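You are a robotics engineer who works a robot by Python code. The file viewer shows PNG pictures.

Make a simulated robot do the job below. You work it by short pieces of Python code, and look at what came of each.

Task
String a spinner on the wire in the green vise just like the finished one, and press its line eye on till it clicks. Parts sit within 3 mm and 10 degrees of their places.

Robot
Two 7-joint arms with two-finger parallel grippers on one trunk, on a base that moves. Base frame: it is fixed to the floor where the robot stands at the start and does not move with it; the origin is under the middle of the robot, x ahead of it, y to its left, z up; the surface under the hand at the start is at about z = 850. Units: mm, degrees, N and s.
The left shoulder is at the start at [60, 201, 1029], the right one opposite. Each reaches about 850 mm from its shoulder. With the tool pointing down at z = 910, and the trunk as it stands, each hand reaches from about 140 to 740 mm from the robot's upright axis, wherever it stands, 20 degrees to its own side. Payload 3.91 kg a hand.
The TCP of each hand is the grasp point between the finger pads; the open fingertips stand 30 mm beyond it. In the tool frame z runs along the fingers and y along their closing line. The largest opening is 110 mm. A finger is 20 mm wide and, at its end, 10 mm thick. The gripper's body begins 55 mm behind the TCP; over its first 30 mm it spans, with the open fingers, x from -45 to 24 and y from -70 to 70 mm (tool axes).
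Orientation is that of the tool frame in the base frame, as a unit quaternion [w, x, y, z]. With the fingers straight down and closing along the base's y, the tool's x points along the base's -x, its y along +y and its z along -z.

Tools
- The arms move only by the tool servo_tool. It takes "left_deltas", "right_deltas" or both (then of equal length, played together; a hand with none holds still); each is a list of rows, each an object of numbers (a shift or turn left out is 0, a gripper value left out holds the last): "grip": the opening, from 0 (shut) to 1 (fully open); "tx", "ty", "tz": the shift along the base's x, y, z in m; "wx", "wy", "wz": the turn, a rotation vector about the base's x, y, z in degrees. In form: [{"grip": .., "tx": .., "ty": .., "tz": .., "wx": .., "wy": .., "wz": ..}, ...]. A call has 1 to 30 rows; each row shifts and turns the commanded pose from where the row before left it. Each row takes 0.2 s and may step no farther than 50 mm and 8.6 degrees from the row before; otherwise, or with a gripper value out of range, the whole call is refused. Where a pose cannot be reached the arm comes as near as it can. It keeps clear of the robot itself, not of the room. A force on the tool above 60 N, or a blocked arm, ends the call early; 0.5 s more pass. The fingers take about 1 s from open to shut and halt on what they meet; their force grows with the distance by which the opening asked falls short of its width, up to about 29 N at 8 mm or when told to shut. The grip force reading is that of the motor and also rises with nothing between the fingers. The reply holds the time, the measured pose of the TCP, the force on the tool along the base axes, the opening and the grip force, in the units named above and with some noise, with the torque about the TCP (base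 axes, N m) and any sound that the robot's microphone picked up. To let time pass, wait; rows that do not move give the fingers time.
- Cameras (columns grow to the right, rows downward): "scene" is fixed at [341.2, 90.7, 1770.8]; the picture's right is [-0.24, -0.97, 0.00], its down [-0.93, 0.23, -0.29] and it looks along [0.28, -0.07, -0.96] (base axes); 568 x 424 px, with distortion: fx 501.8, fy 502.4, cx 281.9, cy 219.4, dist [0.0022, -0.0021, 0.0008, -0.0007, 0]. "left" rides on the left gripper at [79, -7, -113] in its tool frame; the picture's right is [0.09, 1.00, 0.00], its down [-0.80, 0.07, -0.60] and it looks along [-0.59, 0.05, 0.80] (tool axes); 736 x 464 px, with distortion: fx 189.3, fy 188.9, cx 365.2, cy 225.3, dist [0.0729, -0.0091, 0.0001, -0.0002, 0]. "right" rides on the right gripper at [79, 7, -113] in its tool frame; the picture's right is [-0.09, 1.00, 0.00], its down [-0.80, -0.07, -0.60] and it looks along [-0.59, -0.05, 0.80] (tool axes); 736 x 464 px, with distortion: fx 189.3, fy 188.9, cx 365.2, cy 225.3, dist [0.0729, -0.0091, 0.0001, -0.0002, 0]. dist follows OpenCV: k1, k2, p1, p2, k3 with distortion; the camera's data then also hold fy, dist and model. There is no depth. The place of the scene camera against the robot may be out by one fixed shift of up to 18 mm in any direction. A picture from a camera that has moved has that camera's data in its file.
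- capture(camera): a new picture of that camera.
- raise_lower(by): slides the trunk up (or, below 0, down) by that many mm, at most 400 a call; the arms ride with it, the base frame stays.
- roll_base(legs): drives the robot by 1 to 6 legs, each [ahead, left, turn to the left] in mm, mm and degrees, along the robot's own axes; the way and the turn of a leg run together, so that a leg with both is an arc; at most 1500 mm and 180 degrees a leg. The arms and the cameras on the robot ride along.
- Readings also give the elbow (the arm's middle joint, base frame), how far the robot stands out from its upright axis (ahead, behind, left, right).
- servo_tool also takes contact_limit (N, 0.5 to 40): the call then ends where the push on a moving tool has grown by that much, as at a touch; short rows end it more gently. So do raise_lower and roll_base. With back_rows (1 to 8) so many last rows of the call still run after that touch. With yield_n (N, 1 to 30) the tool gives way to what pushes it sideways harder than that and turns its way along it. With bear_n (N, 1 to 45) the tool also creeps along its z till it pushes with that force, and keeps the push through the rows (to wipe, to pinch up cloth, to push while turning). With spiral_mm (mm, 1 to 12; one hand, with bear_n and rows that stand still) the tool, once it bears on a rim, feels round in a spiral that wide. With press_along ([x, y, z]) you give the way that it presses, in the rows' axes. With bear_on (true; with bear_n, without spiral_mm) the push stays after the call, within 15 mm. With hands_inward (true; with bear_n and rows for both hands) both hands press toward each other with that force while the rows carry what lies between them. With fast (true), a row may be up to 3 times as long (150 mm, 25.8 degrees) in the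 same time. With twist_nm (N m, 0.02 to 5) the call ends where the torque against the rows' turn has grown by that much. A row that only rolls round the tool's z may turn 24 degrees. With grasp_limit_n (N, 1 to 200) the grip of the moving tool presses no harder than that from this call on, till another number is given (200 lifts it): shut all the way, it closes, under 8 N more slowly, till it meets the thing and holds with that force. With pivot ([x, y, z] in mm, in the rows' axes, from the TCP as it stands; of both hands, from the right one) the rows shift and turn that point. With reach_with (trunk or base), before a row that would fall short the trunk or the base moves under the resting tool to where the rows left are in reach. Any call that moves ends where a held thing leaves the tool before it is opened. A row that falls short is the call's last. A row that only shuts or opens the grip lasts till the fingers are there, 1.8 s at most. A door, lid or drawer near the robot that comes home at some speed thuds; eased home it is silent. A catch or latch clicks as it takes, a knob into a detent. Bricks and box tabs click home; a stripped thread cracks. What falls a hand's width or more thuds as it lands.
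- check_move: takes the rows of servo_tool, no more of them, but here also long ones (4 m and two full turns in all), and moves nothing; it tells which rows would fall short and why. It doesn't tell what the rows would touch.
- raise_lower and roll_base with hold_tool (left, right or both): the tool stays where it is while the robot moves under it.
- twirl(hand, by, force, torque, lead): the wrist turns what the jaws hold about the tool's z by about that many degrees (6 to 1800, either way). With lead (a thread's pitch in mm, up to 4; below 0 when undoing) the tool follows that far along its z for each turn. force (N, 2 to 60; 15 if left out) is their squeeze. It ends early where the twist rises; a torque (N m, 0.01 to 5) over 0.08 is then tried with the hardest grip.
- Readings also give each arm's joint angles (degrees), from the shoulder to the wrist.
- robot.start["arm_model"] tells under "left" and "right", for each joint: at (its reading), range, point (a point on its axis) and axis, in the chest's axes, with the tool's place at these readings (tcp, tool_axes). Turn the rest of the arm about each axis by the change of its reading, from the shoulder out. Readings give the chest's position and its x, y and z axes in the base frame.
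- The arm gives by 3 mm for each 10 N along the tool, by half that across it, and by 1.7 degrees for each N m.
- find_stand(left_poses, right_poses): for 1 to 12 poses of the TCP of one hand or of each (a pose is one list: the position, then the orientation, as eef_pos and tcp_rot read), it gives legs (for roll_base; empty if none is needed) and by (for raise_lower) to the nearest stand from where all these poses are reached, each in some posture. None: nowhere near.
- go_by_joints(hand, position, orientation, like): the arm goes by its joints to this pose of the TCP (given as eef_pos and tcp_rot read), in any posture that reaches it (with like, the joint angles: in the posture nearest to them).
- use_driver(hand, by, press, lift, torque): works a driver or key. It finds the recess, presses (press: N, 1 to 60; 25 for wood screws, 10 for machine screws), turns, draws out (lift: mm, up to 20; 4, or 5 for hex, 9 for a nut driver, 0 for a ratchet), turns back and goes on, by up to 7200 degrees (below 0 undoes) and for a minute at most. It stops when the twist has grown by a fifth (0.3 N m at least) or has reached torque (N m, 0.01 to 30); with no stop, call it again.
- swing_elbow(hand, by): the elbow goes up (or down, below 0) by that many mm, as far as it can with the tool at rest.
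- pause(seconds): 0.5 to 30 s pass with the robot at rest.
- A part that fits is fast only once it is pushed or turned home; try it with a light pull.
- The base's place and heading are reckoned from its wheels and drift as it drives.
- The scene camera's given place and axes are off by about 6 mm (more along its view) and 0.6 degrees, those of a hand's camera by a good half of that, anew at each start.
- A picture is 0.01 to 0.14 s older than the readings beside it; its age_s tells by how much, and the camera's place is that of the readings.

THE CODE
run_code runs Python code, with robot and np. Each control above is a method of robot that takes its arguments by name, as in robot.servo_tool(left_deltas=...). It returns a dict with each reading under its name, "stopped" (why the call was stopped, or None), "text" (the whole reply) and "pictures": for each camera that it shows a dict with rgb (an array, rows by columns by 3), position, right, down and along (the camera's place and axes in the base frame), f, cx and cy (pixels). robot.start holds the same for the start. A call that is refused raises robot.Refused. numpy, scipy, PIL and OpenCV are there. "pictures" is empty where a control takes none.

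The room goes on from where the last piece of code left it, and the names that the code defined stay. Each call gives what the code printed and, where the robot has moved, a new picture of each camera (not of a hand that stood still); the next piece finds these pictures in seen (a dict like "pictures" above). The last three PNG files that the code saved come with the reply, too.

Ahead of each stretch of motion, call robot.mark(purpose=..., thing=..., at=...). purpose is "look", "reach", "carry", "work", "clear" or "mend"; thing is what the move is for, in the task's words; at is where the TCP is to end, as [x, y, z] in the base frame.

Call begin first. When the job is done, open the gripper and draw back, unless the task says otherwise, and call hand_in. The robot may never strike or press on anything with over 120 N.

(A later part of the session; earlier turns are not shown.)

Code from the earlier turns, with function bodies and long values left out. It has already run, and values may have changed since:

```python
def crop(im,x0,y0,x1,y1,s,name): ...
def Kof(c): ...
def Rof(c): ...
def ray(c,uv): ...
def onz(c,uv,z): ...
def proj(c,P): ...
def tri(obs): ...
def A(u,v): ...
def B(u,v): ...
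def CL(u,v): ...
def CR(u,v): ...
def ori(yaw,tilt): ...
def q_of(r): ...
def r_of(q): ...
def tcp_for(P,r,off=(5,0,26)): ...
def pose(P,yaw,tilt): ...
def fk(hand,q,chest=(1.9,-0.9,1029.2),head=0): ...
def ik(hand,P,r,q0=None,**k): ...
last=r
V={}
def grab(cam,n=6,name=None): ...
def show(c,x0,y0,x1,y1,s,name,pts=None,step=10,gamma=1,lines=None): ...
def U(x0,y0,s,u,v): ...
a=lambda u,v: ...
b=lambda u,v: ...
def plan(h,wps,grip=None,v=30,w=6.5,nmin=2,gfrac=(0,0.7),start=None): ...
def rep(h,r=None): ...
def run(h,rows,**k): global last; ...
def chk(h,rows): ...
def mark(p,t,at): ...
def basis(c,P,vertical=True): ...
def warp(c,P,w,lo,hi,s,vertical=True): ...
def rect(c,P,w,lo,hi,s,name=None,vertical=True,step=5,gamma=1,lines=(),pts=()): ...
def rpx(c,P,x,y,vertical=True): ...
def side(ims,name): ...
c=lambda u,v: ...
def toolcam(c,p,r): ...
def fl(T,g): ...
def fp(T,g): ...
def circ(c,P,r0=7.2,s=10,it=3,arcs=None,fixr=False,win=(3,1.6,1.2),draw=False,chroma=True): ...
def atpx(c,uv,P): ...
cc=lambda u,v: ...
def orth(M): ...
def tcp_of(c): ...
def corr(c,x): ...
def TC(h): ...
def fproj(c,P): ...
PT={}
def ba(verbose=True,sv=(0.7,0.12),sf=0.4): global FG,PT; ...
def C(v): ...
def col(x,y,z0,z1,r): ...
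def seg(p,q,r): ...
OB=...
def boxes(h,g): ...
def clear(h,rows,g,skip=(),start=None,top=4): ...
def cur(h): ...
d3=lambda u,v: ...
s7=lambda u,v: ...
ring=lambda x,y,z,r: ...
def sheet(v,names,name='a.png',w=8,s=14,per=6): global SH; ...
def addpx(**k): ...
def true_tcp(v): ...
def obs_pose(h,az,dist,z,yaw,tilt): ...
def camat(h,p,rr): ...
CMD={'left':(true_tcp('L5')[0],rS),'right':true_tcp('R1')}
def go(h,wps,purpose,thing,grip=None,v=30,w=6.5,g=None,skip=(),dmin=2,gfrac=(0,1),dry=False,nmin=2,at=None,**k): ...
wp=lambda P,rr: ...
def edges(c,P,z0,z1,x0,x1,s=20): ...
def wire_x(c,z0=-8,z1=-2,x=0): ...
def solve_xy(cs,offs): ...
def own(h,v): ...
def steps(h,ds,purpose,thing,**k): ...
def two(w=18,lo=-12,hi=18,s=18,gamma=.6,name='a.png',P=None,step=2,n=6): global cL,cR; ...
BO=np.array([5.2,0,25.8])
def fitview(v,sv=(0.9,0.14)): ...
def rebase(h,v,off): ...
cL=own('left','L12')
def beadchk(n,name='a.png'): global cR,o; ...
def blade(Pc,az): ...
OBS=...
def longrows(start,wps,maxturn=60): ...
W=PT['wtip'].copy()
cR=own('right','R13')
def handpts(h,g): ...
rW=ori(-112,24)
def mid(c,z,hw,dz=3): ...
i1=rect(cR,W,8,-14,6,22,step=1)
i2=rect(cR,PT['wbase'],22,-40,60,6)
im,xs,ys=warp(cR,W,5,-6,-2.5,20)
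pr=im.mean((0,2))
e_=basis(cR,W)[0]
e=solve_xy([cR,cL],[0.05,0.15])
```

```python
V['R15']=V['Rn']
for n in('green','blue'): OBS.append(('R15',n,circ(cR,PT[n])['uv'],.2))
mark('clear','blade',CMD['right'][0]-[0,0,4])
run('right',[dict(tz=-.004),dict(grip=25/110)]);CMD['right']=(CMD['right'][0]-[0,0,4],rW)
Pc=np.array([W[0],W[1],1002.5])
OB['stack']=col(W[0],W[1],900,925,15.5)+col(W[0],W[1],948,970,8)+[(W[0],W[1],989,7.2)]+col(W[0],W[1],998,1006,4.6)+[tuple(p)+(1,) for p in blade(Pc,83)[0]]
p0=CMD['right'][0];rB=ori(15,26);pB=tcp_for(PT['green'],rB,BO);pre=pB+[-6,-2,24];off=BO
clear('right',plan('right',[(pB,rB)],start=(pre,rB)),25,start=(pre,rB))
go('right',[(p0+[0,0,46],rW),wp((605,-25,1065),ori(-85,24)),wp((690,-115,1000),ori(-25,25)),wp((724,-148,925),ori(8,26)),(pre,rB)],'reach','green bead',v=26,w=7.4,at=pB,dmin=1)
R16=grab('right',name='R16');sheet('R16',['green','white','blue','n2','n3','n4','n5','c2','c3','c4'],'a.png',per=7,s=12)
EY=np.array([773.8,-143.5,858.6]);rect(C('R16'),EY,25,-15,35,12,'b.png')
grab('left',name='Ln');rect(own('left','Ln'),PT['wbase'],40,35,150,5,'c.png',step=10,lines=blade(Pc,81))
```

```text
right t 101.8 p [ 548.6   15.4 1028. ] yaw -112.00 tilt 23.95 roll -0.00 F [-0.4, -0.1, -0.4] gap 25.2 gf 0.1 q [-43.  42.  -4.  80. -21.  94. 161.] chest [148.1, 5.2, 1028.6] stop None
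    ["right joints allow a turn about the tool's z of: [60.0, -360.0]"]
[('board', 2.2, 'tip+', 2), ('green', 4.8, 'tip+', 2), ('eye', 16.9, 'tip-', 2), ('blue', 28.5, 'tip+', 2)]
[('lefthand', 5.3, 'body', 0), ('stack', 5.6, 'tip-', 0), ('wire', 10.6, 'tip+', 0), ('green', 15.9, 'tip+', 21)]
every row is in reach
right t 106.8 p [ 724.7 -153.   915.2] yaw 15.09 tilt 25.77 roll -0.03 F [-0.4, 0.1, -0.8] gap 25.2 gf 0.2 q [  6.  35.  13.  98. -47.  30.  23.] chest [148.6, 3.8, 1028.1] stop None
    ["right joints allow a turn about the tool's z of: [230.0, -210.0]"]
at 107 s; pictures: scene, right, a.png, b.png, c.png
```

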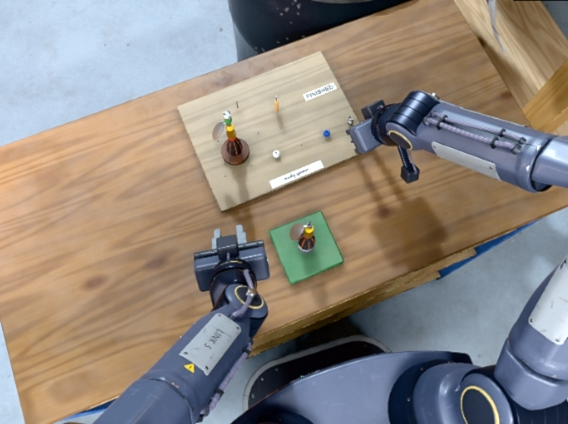

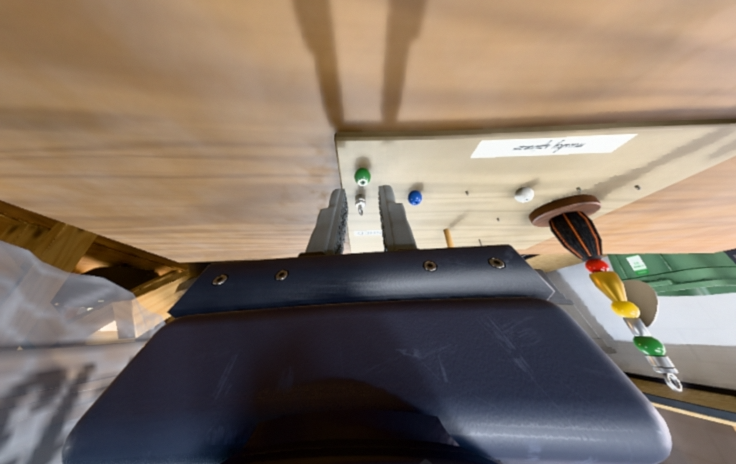

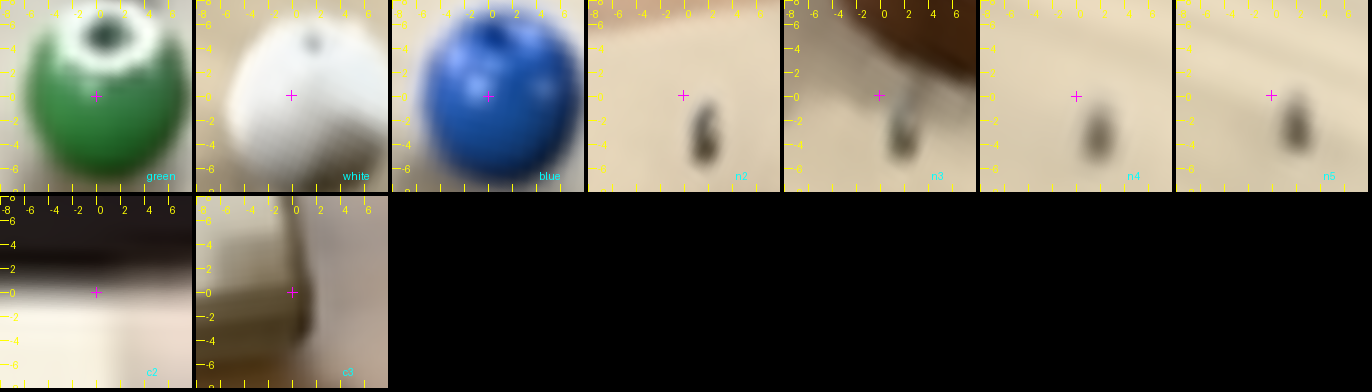

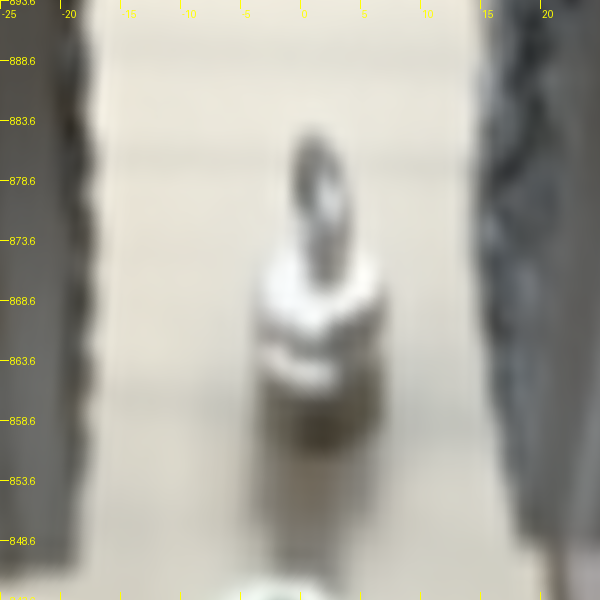

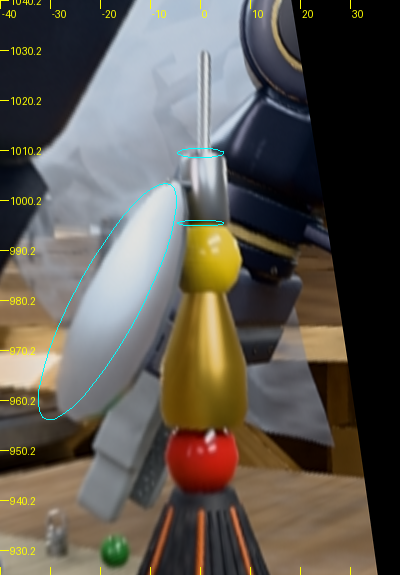

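```python
addpx(n2=(705,108),n3=(904,105),n4=(1099,106),n5=(1297,100),white=(313,105,.5))
for n in('green','blue','fgreen'):
    o=circ(C('R16'),PT[n],arcs=[(130,410)] if n=='green' else None);print(n,o['xy'],o['r']);OBS.append(('R16',n,o['uv'],.2))
ba(0,sv=(0.8,0.13));W=PT['wtip'].copy();print(W,PT['green'])
rebase('right','R16',BO);pB=tcp_for(PT['green'],rB,BO)
go('right',[(pB+[-1.5,-.5,9],rB),(pB,rB)],'reach','green bead',v=7,dmin=1,contact_limit=3)
beadchk('green')
rect(C('R16'),PT['fgreen'],40,-70,40,7,'b.png',lines=blade(PT['fgreen']-[0,0,13.5],81))
```

```text
green [1.   0.06] 6.947747500224272
blue [ 1.25 -0.21] 7.004863873349323
fgreen [ 1.81 -0.87] 7.145885210604552
cost 101.19027956925875 319 g [  9.81  29.73   1.51 857.68 865.91]
left [-1.34  1.75  2.14 -0.    0.56  0.2  -0.09] +- [0.3  0.33 0.54 0.08 0.09 0.07 0.19]
right [ 1.29  0.86  6.97 -0.19  0.42  0.02  0.09] +- [0.32 0.34 0.5  0.08 0.09 0.07 0.18]
scene [-9.43  2.26 -8.4   0.07 -0.38  0.22 -0.09] +- [2.72 2.94 4.14 0.17 0.16 0.1  0.38]
[ 546.16    9.55 1029.27] [ 736.56 -148.66  865.68]
R16 dv [ 0.57 -0.02 -0.81  0.01  0.11 -0.02] cost 1.9 true-cmd [ 0.61  0.01 -0.31] [-0.13  0.34  0.23]
[('board', 2.1, 'tip+', 5), ('green', 4.9, 'tip+', 4), ('eye', 17.0, 'tip-', 5), ('blue', 28.6, 'tip+', 5)]
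every row is in reach
right t 108.5 p [ 731.2 -151.6  891.5] yaw 15.09 tilt 25.77 roll -0.03 F [-0.7, 0.0, -0.5] gap 25.2 gf 0.0 q [  6.  38.  10.  98. -49.  27.  25.] chest [148.8, 3.8, 1028.1] stop None
    ["right joints allow a turn about the tool's z of: [240.0, -210.0]"]
[-0.09 -0.56] 6.9066621246321445
at 108 s; pictures: scene, right, a.png, b.png
```

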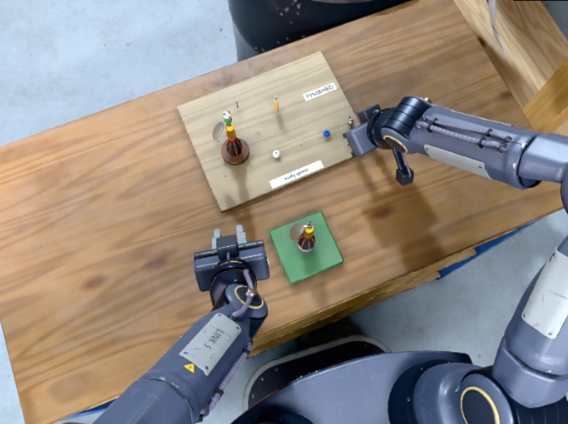

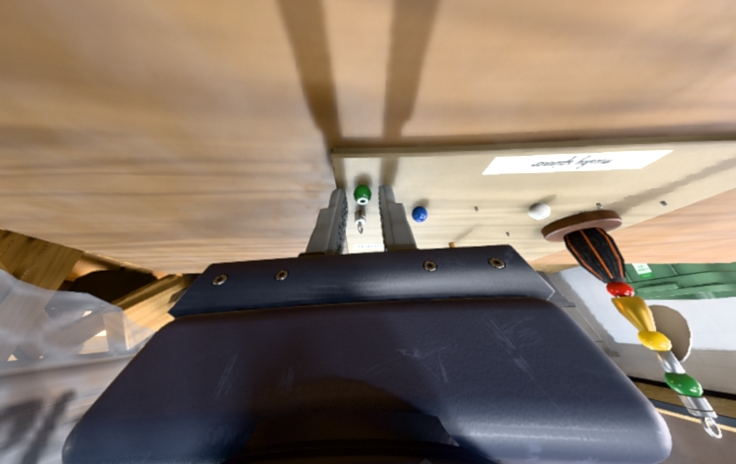

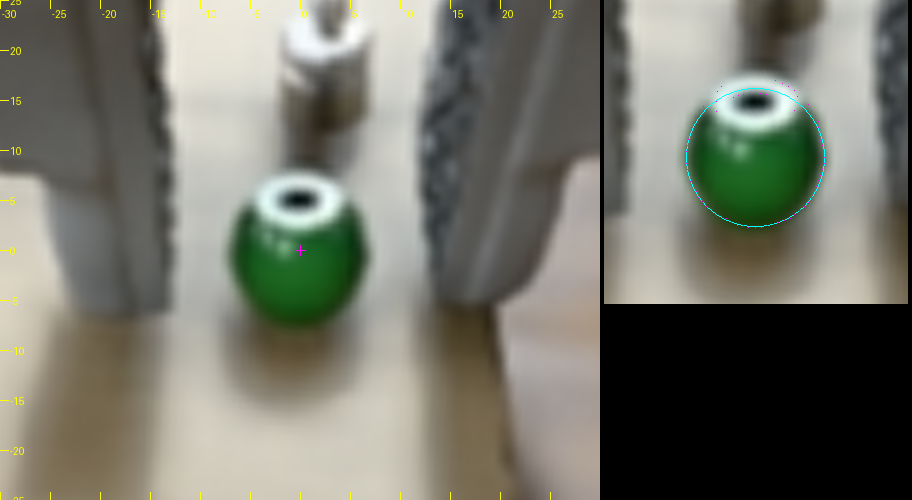

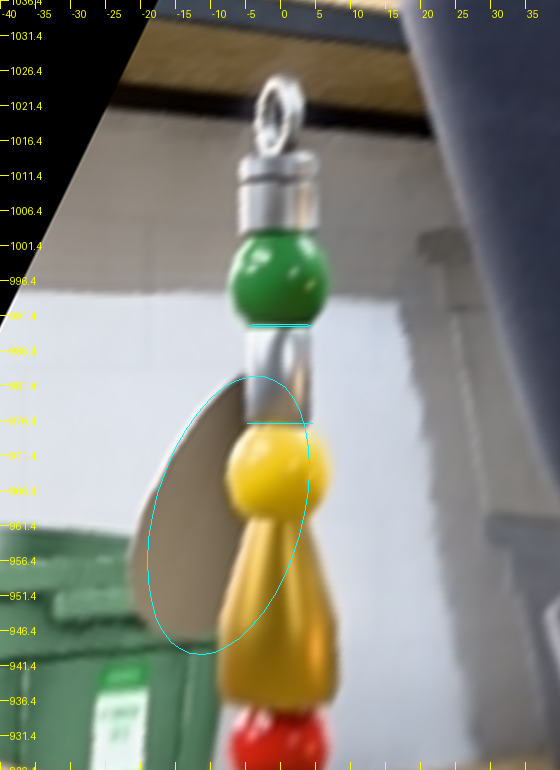

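```python
V['R17']=V['Rn'];c17=cR
for n in('green','blue','fgreen'): OBS.append(('R17',n,circ(cR,PT[n],arcs=[(130,410)] if n=='green' else None)['uv'],.2))
mark('reach','green bead',pB);run('right',[dict(grip=0)],grasp_limit_n=11)
beadchk('green','b.png')
if 13.5<last['right_finger_gap']<16.5 and np.abs(o['xy']).max()<1.3:
    del OB['green'];off=BO;rW=ori(45,26);B0=PT['green']
    go('right',[wp(B0+[-3,0,25],rB),wp((700,-125,975),ori(24,26)),wp((615,-50,1055),ori(37,26)),wp(W+[10,-8,30],rW),wp(W+[0,0,11],rW)],'carry','green bead',v=26,dmin=1)
    two(16,-8,24,18)
```

```text
right t 110.3 p [ 729.2 -151.5  892.8] yaw 15.20 tilt 25.88 roll -0.07 F [1.0, 0.1, 0.3] gap 14.9 gf 9.3 q [  5.  38.  10.  98. -49.  27.  25.] chest [148.7, 3.8, 1028.2] stop None
    ['left_mean force: [0.09, 0.27, 0.04]', 'right_mean force: [-0.01, -0.09, -0.03]', "right joints allow a turn about the tool's z of: [240.0, -210.0]"]
[-0.02 -0.2 ] 6.873416556923712
[('board', 5.0, 'tip-', 0), ('wire', 9.1, 'tip-', 15), ('eye', 15.9, 'tip-', 0), ('stack', 24.9, 'tip-', 15)]
every row is in reach
right t 114.7 p [ 541.5    3.7 1065.4] yaw 45.12 tilt 25.76 roll -0.06 F [0.5, 0.6, -0.6] gap 14.9 gf 8.9 q [ -3.  13.  37. 111. -29.  48.  11.] chest [148.2, 4.1, 1027.9] stop None
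    ["right joints allow a turn about the tool's z of: [170.0, -210.0]"]
at 115 s; pictures: scene, right, b.png, a.png
```

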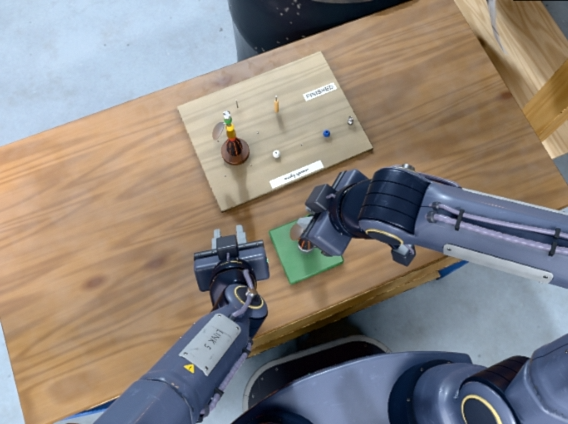

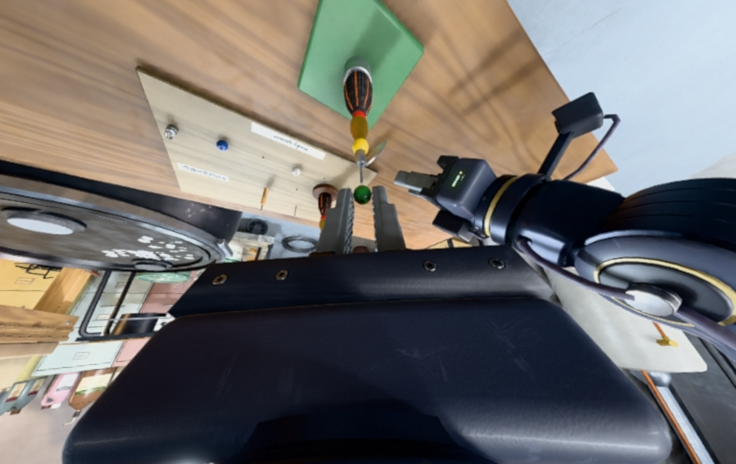

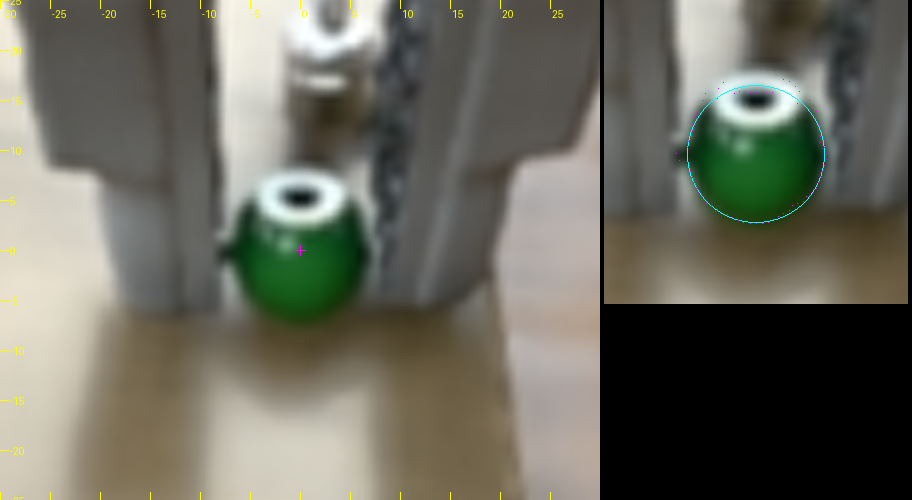

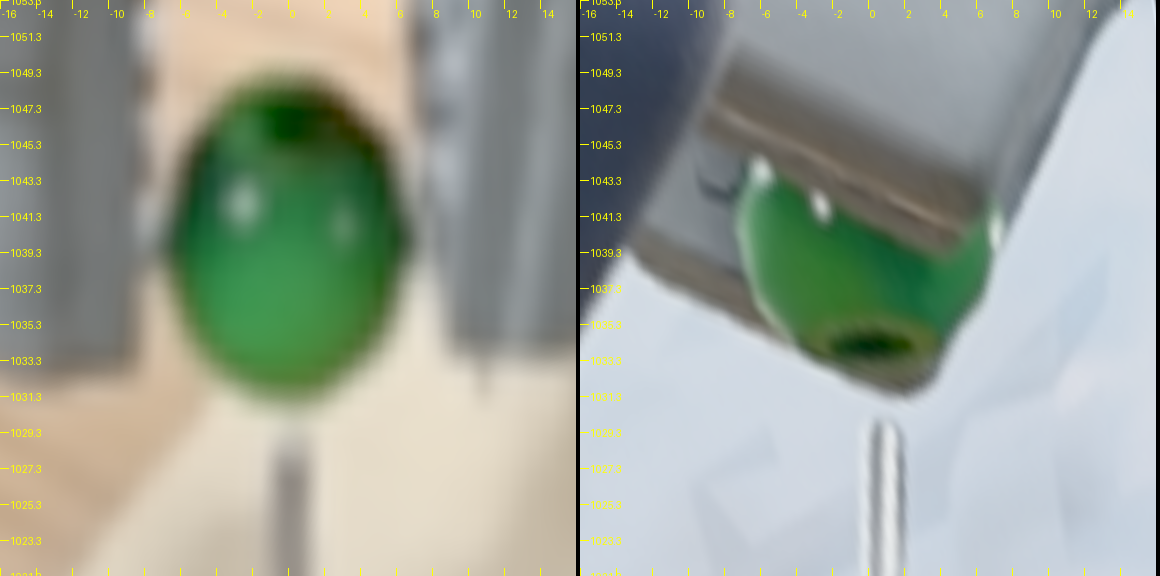

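```python
V['R18']=V['Rn'];c18=cR
e=solve_xy([cR,cL],[-0.45,-0.65]);print(e)
steps('right',[-e*.6+[0,0,-1],-e*.4+[0,0,-1]],'carry','green bead')
two(16,-10,20,18)
```

```text
[0.19 0.77 0.  ]
right t 115.5 p [ 540.5    3.1 1065.7] yaw 45.12 tilt 25.57 roll 0.14 F [-0.5, 0.5, 0.5] gap 14.9 gf 8.4 q [ -3.  13.  37. 111. -29.  48.  11.] chest [148.2, 4.1, 1027.9] stop None
    ["right joints allow a turn about the tool's z of: [170.0, -210.0]"]
at 116 s; pictures: scene, a.png
```

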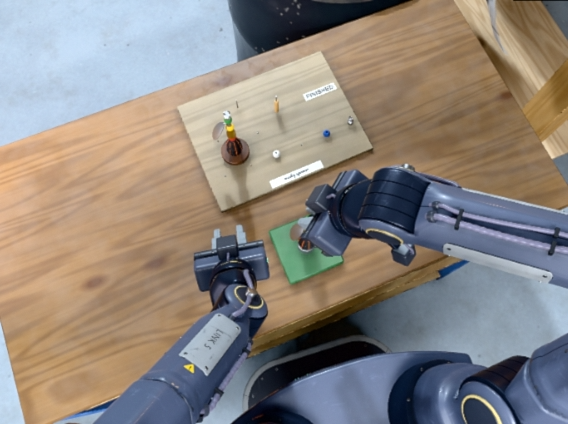

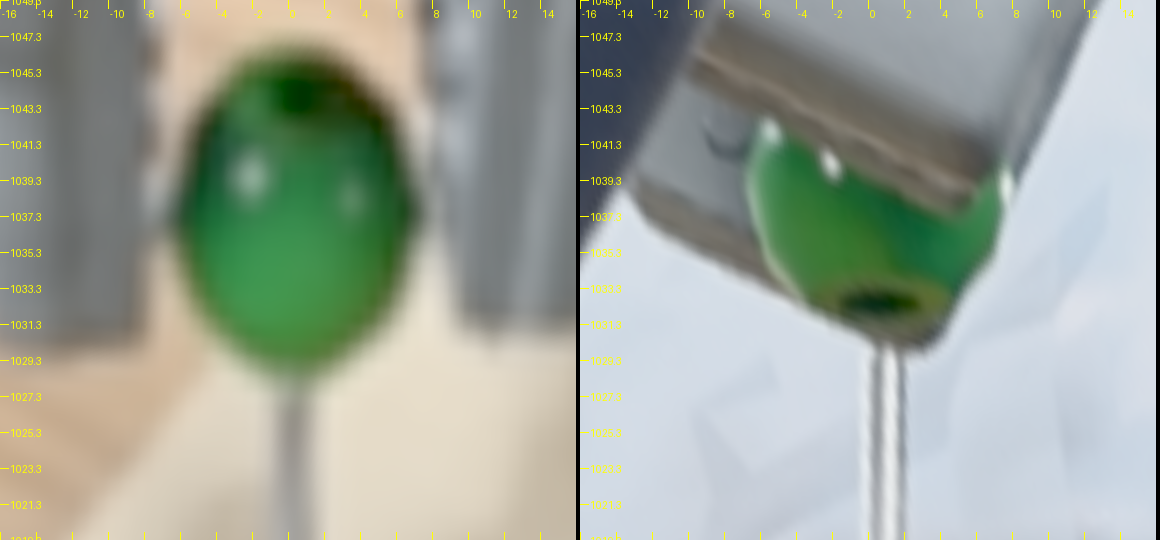

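```python
e=solve_xy([cR,cL],[0.05,-0.2]);print(e)
steps('right',[-e+[0,0,-1.3],(0,0,-1.2),(0,0,-1.5),(0,0,-2.5)]+[(0,0,-4.3)]*3,'carry','green bead',contact_limit=3)
two(25,-25,30,9,step=5,P=np.array([W[0],W[1],1010]))
EY=np.array([774.2,-143.9,858.8])
def eyem(P,az):
    u=np.array([np.cos(np.radians(az)),np.sin(np.radians(az)),0])
    return [ring(P[0],P[1],P[2],5.5),ring(P[0],P[1],P[2]+11,5.5),[P+[0,0,16.7]+4.7*(u*np.cos(t)+np.array([0,0,1])*np.sin(t)) for t in np.linspace(0,6.3,30)]]
side([rect(c_,EY+[0,0,10],11,-17,17,11,vertical=False,lines=eyem(EY,10)) for c_ in(C('R9'),C('R10'),C('R16'),c17,C('L2'))],'b.png')
FE=PT['fgreen']+[0,0,7]
side([rect(c_,FE+[0,0,10],11,-17,17,11,vertical=False,lines=eyem(FE,85)) for c_ in(C('L2'),C('L7'),C('R4'),C('R16'),c17)],'c.png')
```

```text
[0.18 0.09 0.  ]
right t 117.8 p [ 541.6    3.9 1045.5] yaw 45.07 tilt 25.67 roll -0.27 F [-0.2, 0.0, -0.4] gap 14.9 gf 9.1 q [ -4.  14.  36. 114. -32.  44.  13.] chest [148.1, 4.1, 1027.9] stop None
    ["right joints allow a turn about the tool's z of: [170.0, -210.0]"]
at 118 s; pictures: scene, right, a.png, b.png, c.png
```

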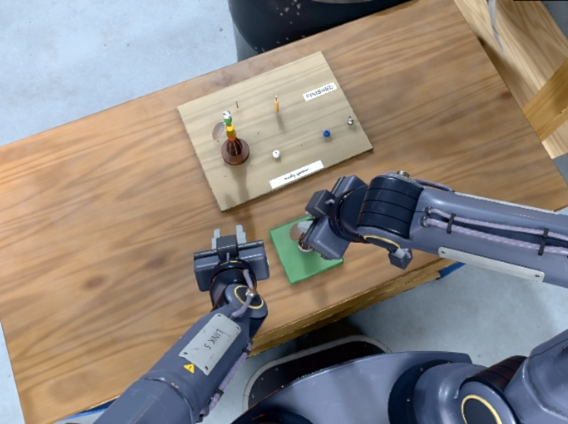

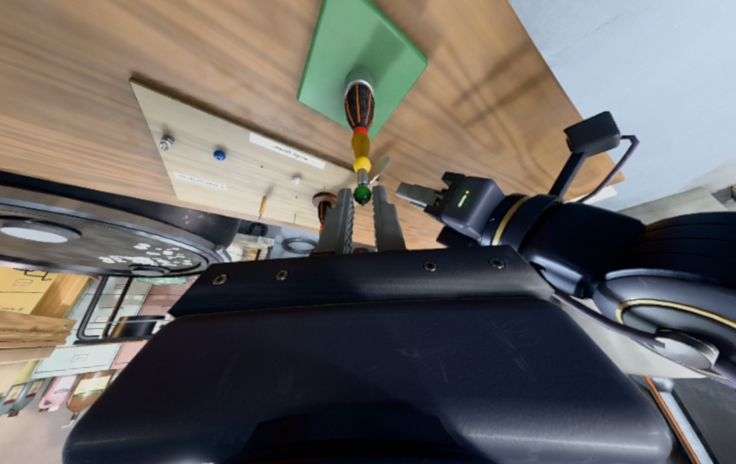

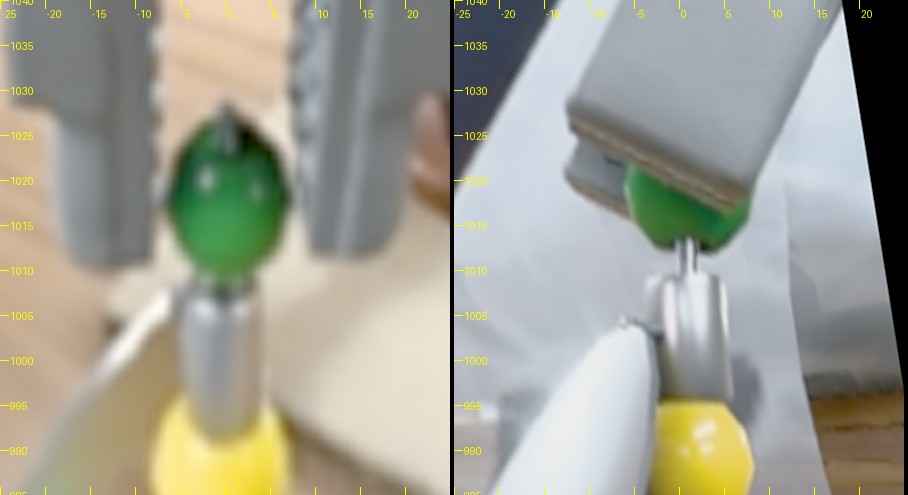

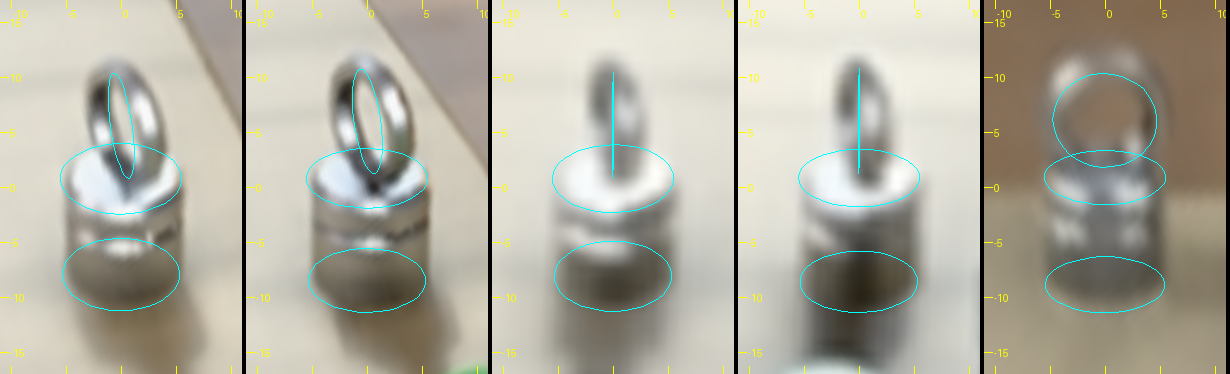

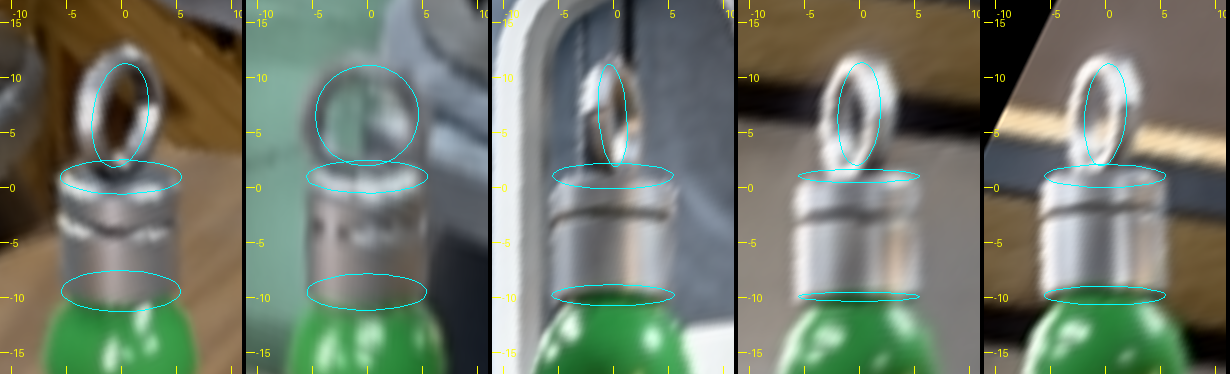

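```python
mark('clear','green bead',CMD['right'][0]-[0,0,2.5])
run('right',[dict(tz=-.0025),dict(grip=23/110)]);CMD['right']=(CMD['right'][0]-[0,0,2.5],rW)
OB['stack']+=[(W[0],W[1],1016.3,7)];EY=np.array([774.2,-144.2,858.8]);OB['eye']=col(EY[0],EY[1],863,877,5.6)
p0=CMD['right'][0];rB=ori(-2,20);off=np.array([4.2,0,27.2]);pB=tcp_for(EY+[0,0,6],rB,off);pre=pB+[-6,0,30]
clear('right',plan('right',[(pB,rB)],start=(pre,rB)),23,start=(pre,rB))
go('right',[(p0+[-8,-9,24],rW),wp((590,-50,1035),ori(37,25)),wp((730,-135,945),ori(5,21)),(pre,rB)],'reach','line eye',v=26,at=pB,dmin=1)
R19=grab('right',name='R19');sheet('R19',['white','blue','n2','n3','n4','n5','c2','c3','pint','pinb'],'a.png',per=7,s=12)
rect(C('R19'),EY+[0,0,10],20,-20,20,12,'b.png',vertical=False,lines=eyem(EY,20))
grab('left',name='Ln');rect(own('left','Ln'),W,30,-60,15,8,'c.png')
```

```text
right t 118.8 p [ 540.2    3.3 1041.6] yaw 45.10 tilt 25.61 roll -0.12 F [-0.5, -0.4, -0.4] gap 22.8 gf 0.1 q [ -4.  15.  36. 114. -32.  44.  13.] chest [148.2, 4.0, 1027.9] stop None
    ["right joints allow a turn about the tool's z of: [170.0, -210.0]"]
[('board', 2.5, 'tip+', 3), ('eye', 5.8, 'tip+', 2), ('blue', 20.7, 'f+', 3), ('nails', 78.2, 'f+', 3)]
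[('stack', 4.3, 'tip-', 0), ('wire', 8.6, 'tip-', 0), ('eye', 15.5, 'tip+', 15), ('board', 32.5, 'tip+', 15)]
every row is in reach
right t 122.4 p [ 762.5 -144.7  921.6] yaw -1.77 tilt 19.93 roll -0.15 F [-1.3, -1.0, 0.1] gap 22.8 gf 0.0 q [  1.  42.  12.  84. -46.  45.  39.] chest [148.8, 3.9, 1028.2] stop None
    ["right joints allow a turn about the tool's z of: [200.0, -220.0]"]
at 122 s; pictures: scene, right, a.png, b.png, c.png
```

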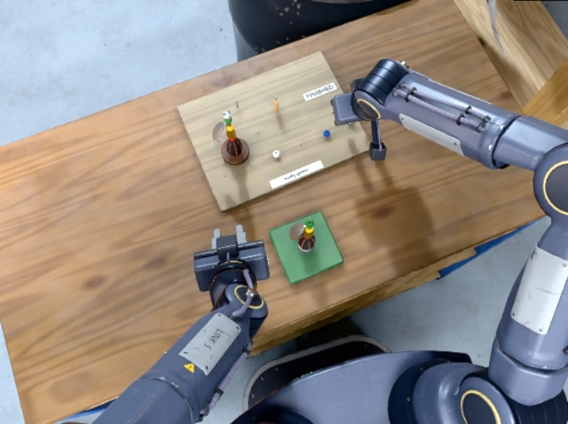

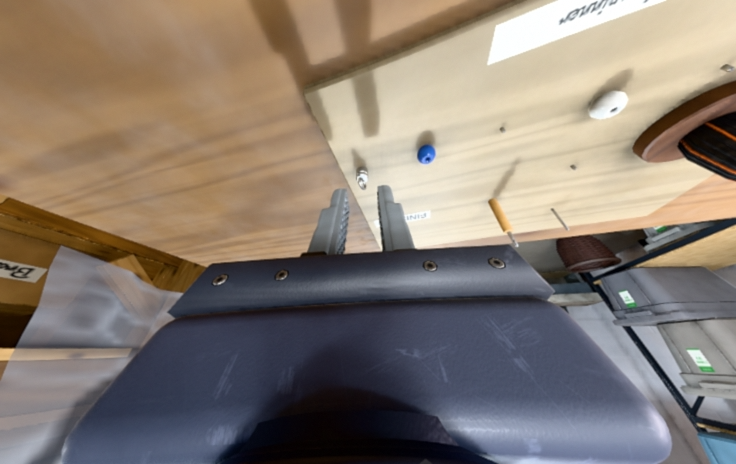

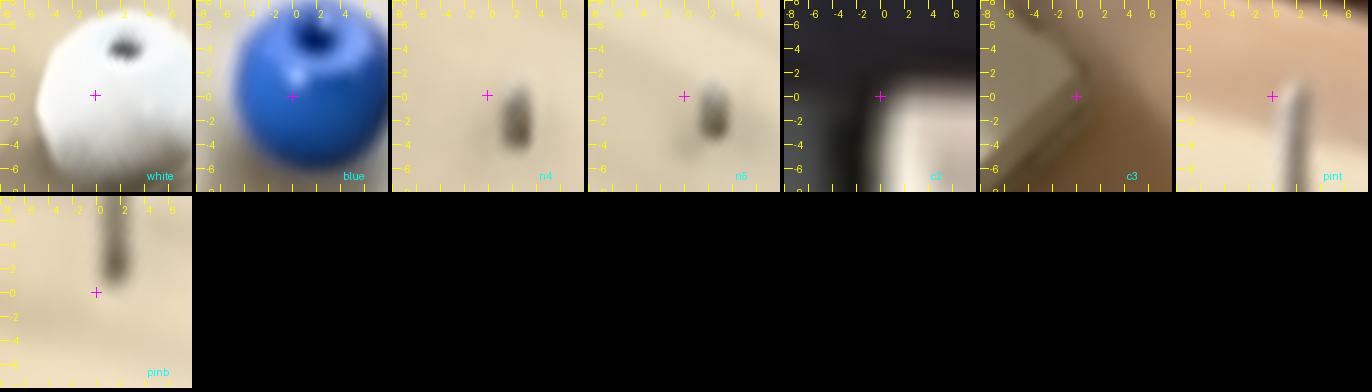

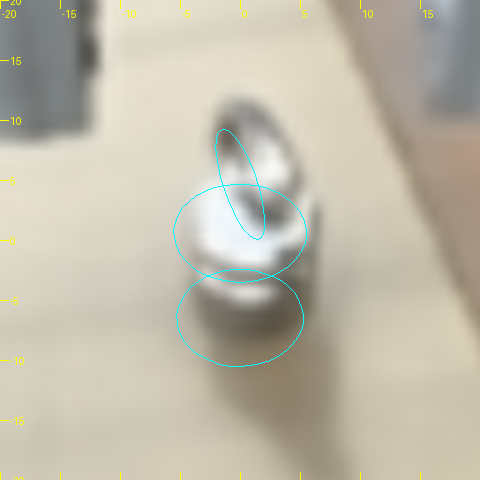

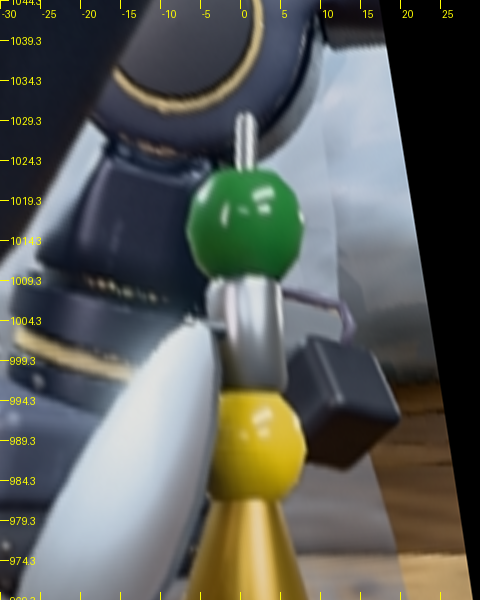

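```python
addpx(n4=(517,96),n5=(715,90),pint=(1295,85),pinb=(115,280,.5),white=(124,99,.5),c3=(1080,74,.8))
o=circ(C('R19'),PT['blue']);print(o['xy']);OBS.append(('R19','blue',o['uv'],.2))
E0=np.array([774.2,-143.9,868.8])
for v,c_,dx,dy in(('R9',C('R9'),.3,.2),('R10',C('R10'),.4,.1),('R16',C('R16'),.4,.3),('R17',c17,.4,.3),('L2',C('L2'),0,.5)): OBS.append((v,'eye',rpx(c_,E0,dx,dy,False),.3))
OBS.append(('R19','eye',rpx(C('R19'),EY+[0,0,10],1.3,1.7,False),.3))
ba(0,sv=(0.8,0.13));W=PT['wtip'].copy();EY=PT['eye']-[0,0,10];print(W,EY)
rebase('right','R19',off);pB=tcp_for(EY+[0,0,6],rB,off)
go('right',[(pB+[-1.5,0,10],rB),(pB,rB)],'reach','line eye',v=7,dmin=1,contact_limit=3)
grab('right',name='Rn');cR=own('right','Rn');print(circ(cR,PT['blue'])['xy']);rect(cR,EY+[0,0,10],25,-22,20,12,'a.png',vertical=False,lines=eyem(EY,20))
```

```text
[2.09 0.98]
cost 109.58480768864847 348 g [  9.83  29.75   1.59 857.76 865.89]
left [-1.33  1.73  2.1  -0.01  0.56  0.2  -0.1 ] +- [0.29 0.33 0.54 0.08 0.09 0.07 0.19]
right [ 1.28  0.87  6.71 -0.18  0.43 -0.01  0.15] +- [0.29 0.34 0.48 0.08 0.08 0.06 0.17]
scene [-9.3   2.17 -8.9   0.07 -0.38  0.2  -0.1 ] +- [2.71 2.95 4.14 0.17 0.16 0.1  0.38]
[ 546.17    9.46 1029.3 ] [ 774.45 -144.46  859.06]
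R19 dv [ 1.11 -0.77 -1.04  0.13 -0.01  0.  ] cost 3.4 true-cmd [-0.07  0.38  0.19] [-0.09  0.21  0.3 ]
[('board', 2.7, 'tip-', 6), ('eye', 5.5, 'tip+', 3), ('blue', 21.1, 'f+', 6), ('nails', 78.7, 'f+', 6)]
every row is in reach
right t 124.3 p [ 768.3 -145.7  891.1] yaw -1.77 tilt 19.93 roll -0.15 F [-0.1, 0.4, 0.1] gap 22.8 gf 0.1 q [  1.  46.  11.  83. -48.  42.  40.] chest [148.9, 3.9, 1028.2] stop None
    ["right joints allow a turn about the tool's z of: [200.0, -220.0]"]
[-0.52  0.31]
at 124 s; pictures: scene, right, a.png
```

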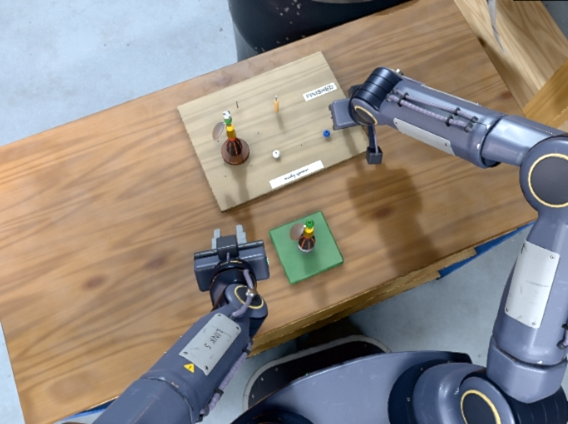

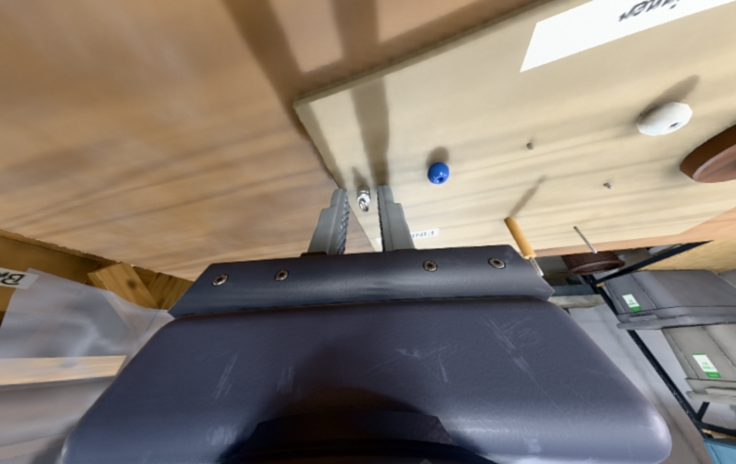

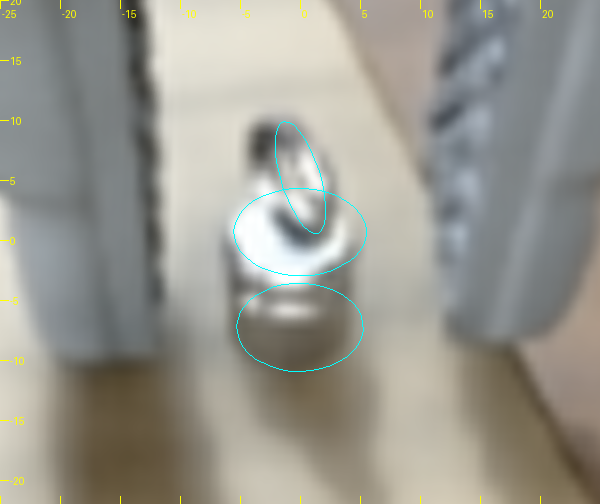

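```python
e_=basis(cR,EY)[0]
mark('reach','line eye',pB);run('right',[dict(tx=-.0007*e_[0],ty=-.0007*e_[1]),dict(grip=0)],grasp_limit_n=28)
grab('right',name='Rn');cR=own('right','Rn');rect(cR,EY+[0,0,10],25,-22,20,12,'b.png',vertical=False,lines=eyem(EY,20))
if 8<last['right_finger_gap']<13:
    del OB['eye'];off=rB.inv().apply(EY-pB);print(off);rW=ori(62,20)
    go('right',[wp(EY+[-2,0,25],rB),wp((725,-125,970),ori(15,20)),wp((625,-50,1052),ori(45,20)),wp(W+[10,-8,24],ori(61,20)),wp(W+[0,0,6.5],rW)],'carry','line eye',v=26,dmin=1)
    two(16,-16,30,14)
```

```text
right t 125.1 p [ 768.2 -145.5  891.2] yaw -1.77 tilt 19.93 roll -0.15 F [0.0, 0.7, -0.3] gap 9.6 gf 28.9 q [  1.  46.  11.  83. -48.  42.  40.] chest [148.9, 3.9, 1028.2] stop None
    ["right joints allow a turn about the tool's z of: [200.0, -220.0]"]
[ 6.25 -0.   32.84]
[('board', 5.6, 'tip-', 0), ('wire', 10.5, 'tip-', 16), ('stack', 14.9, 'tip+', 16), ('blue', 28.2, 'f+', 0)]
every row is in reach
right t 129.0 p [ 544.6    5.1 1069.3] yaw 61.80 tilt 19.77 roll -0.16 F [-0.1, -0.9, -0.2] gap 9.5 gf 28.4 q [  2.  19.  44. 104. -25.  58.  -9.] chest [148.3, 4.1, 1028.3] stop None
    ["right joints allow a turn about the tool's z of: [190.0, -190.0]"]
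at 129 s; pictures: scene, right, b.png, a.png
```

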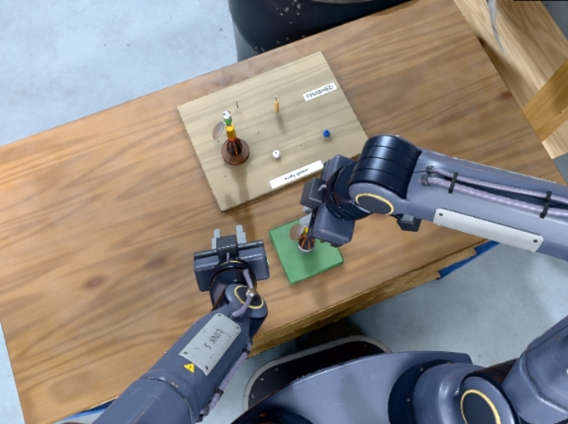

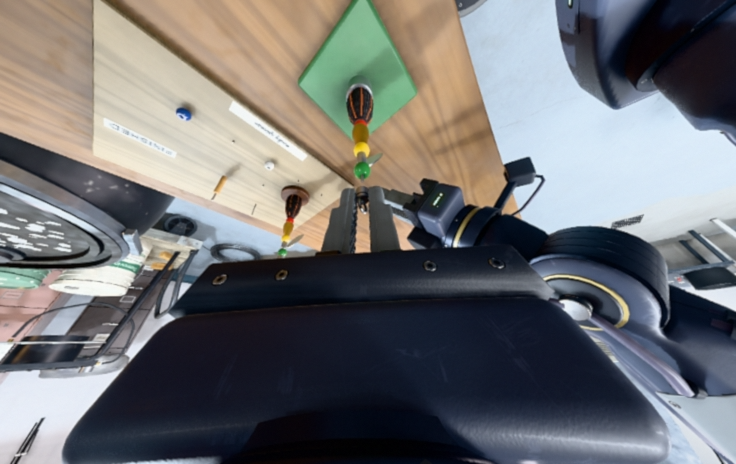

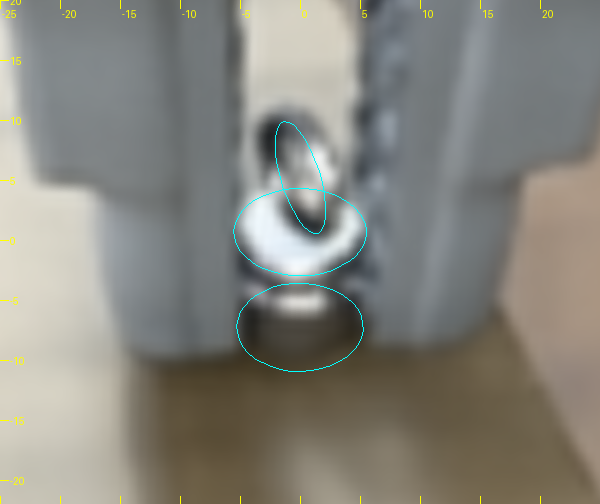

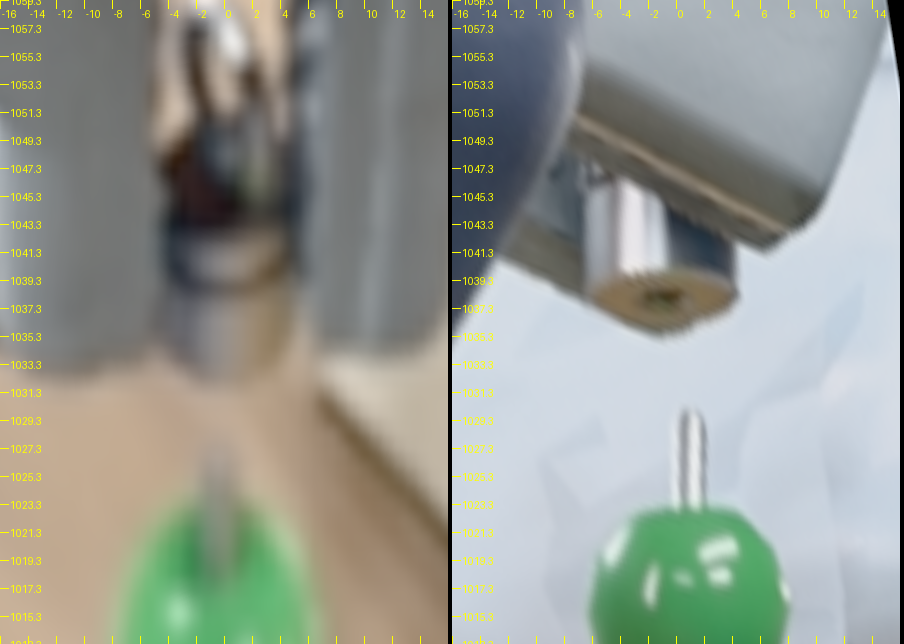

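```python
GB=np.array([W[0],W[1],1016.3]);print(circ(cR,GB)['xy'])
e=solve_xy([cR,cL],[0.5,-2.07]);print(e)
steps('right',[-e*.6+[0,0,-2.5],-e*.4+[0,0,-2.5]],'carry','line eye')
two(16,-16,16,18);print(circ(cR,GB)['xy'])
```

```text
[-0.47 -2.05]
[1.49 1.45 0.  ]
right t 129.8 p [ 542.1    3.5 1063.2] yaw 61.80 tilt 19.77 roll -0.16 F [-0.5, -1.0, -0.2] gap 9.5 gf 28.6 q [  3.  19.  44. 105. -26.  57.  -9.] chest [148.3, 4.0, 1028.3] stop None
    ["right joints allow a turn about the tool's z of: [190.0, -190.0]"]
[ 0.12 -1.82]
at 130 s; pictures: scene, right, a.png
```

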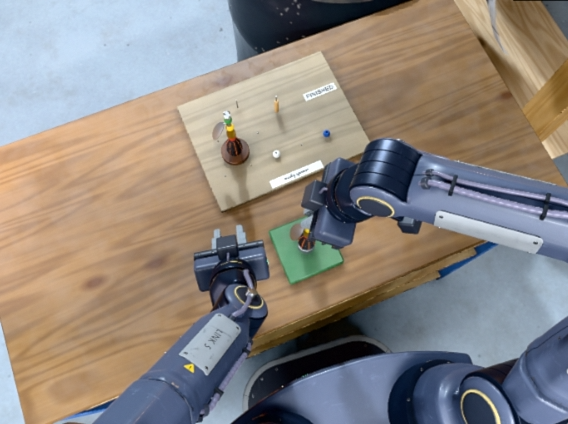

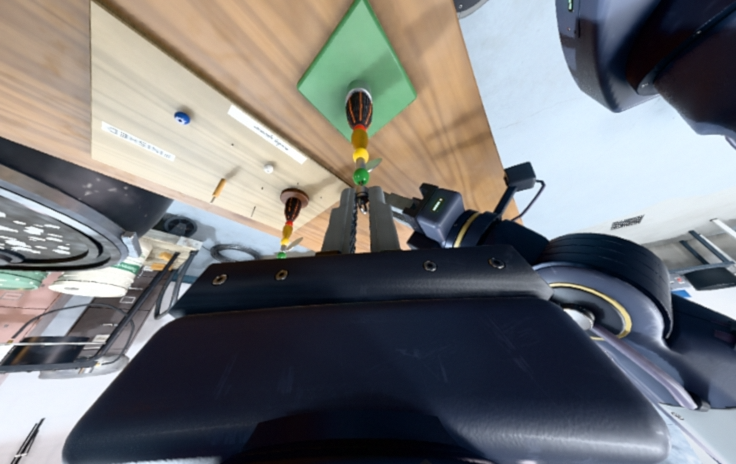

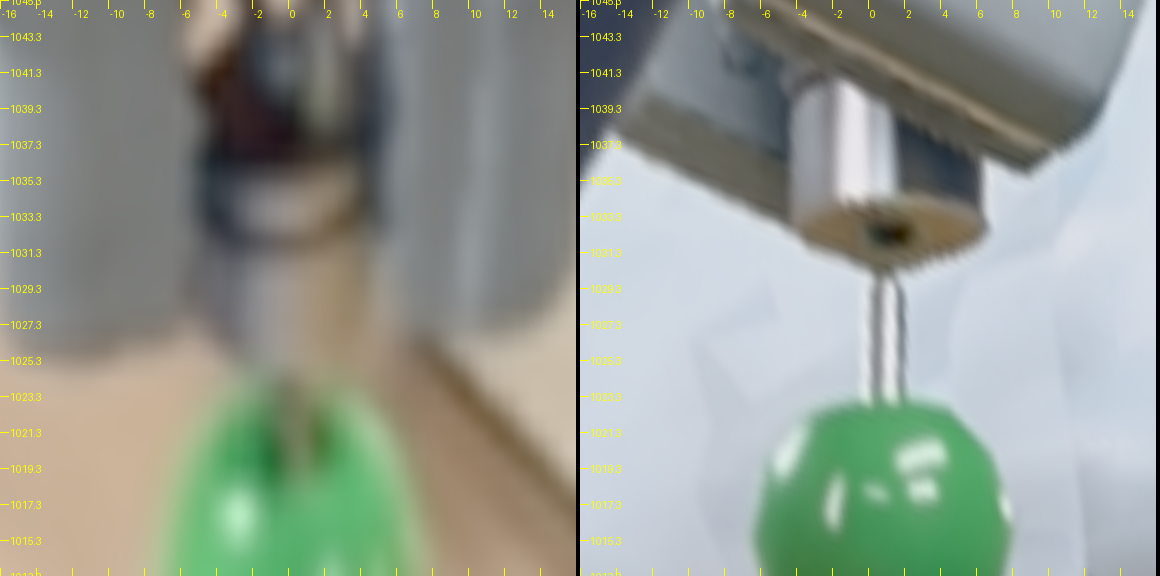

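```python
e=solve_xy([cR,cL],[-0.4,0.2]);print(e)
zs=CMD['right'][0][2]
steps('right',[-e+[0,0,-.8]]+[(0,0,-1)]*8,'work','line eye',contact_limit=5);print(last['text'])
two(16,-16,16,18)
```

```text
[-0.38  0.14  0.  ]
right t 131.9 p [ 543.2    2.7 1055.9] yaw 61.80 tilt 19.77 roll -0.16 F [0.1, -0.1, 1.6] gap 9.5 gf 29.5 q [  3.  19.  43. 106. -26.  56.  -9.] chest [148.2, 4.0, 1028.4] stop None
    ["right joints allow a turn about the tool's z of: [190.0, -190.0]"]
time_s: 131.9
left_eef_pos: [568.4, 141.9, 951.9]
left_tcp_rot: [0.389, 0.024, 0.921, -0.011]
left_ft_force: [-0.7, -0.5, 0.1]
left_moment: [0.0, 0.0, -0.01]
left_finger_gap: 27.8
left_gripper_force: 0.2
left_joint angles: [-32.3, 18.6, -11.7, 137.0, -124.3, 26.8, 127.5]
left_elbow: [283.1, 267.3, 1349.5]
right_eef_pos: [543.2, 2.7, 1055.9]
right_tcp_rot: [0.148, -0.506, 0.845, 0.087]
right_ft_force: [0.1, -0.1, 1.6]
right_moment: [0.0, 0.01, 0.0]
right_finger_gap: 9.5
right_gripper_force: 29.5
right_joint angles: [2.8, 19.0, 43.2, 106.3, -26.1, 56.0, -8.7]
right_elbow: [334.1, -306.0, 1325.2]
right joints allow a turn about the tool's z of: [190.0, -190.0]
trunk travel left (down, up): [-473.0, 117.0]
robot x, y, heading: [147.4, 7.2, 3.0]
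stands out: [457.0, 287.0, 326.0, 392.0]
chest position: [148.2, 4.0, 1028.4]
chest axes: [[0.9988, 0.0497, -0.0014], [-0.0497, 0.9988, 0.0], [0.0014, 0.0, 1.0]]
at 132 s; pictures: scene, right, a.png
```

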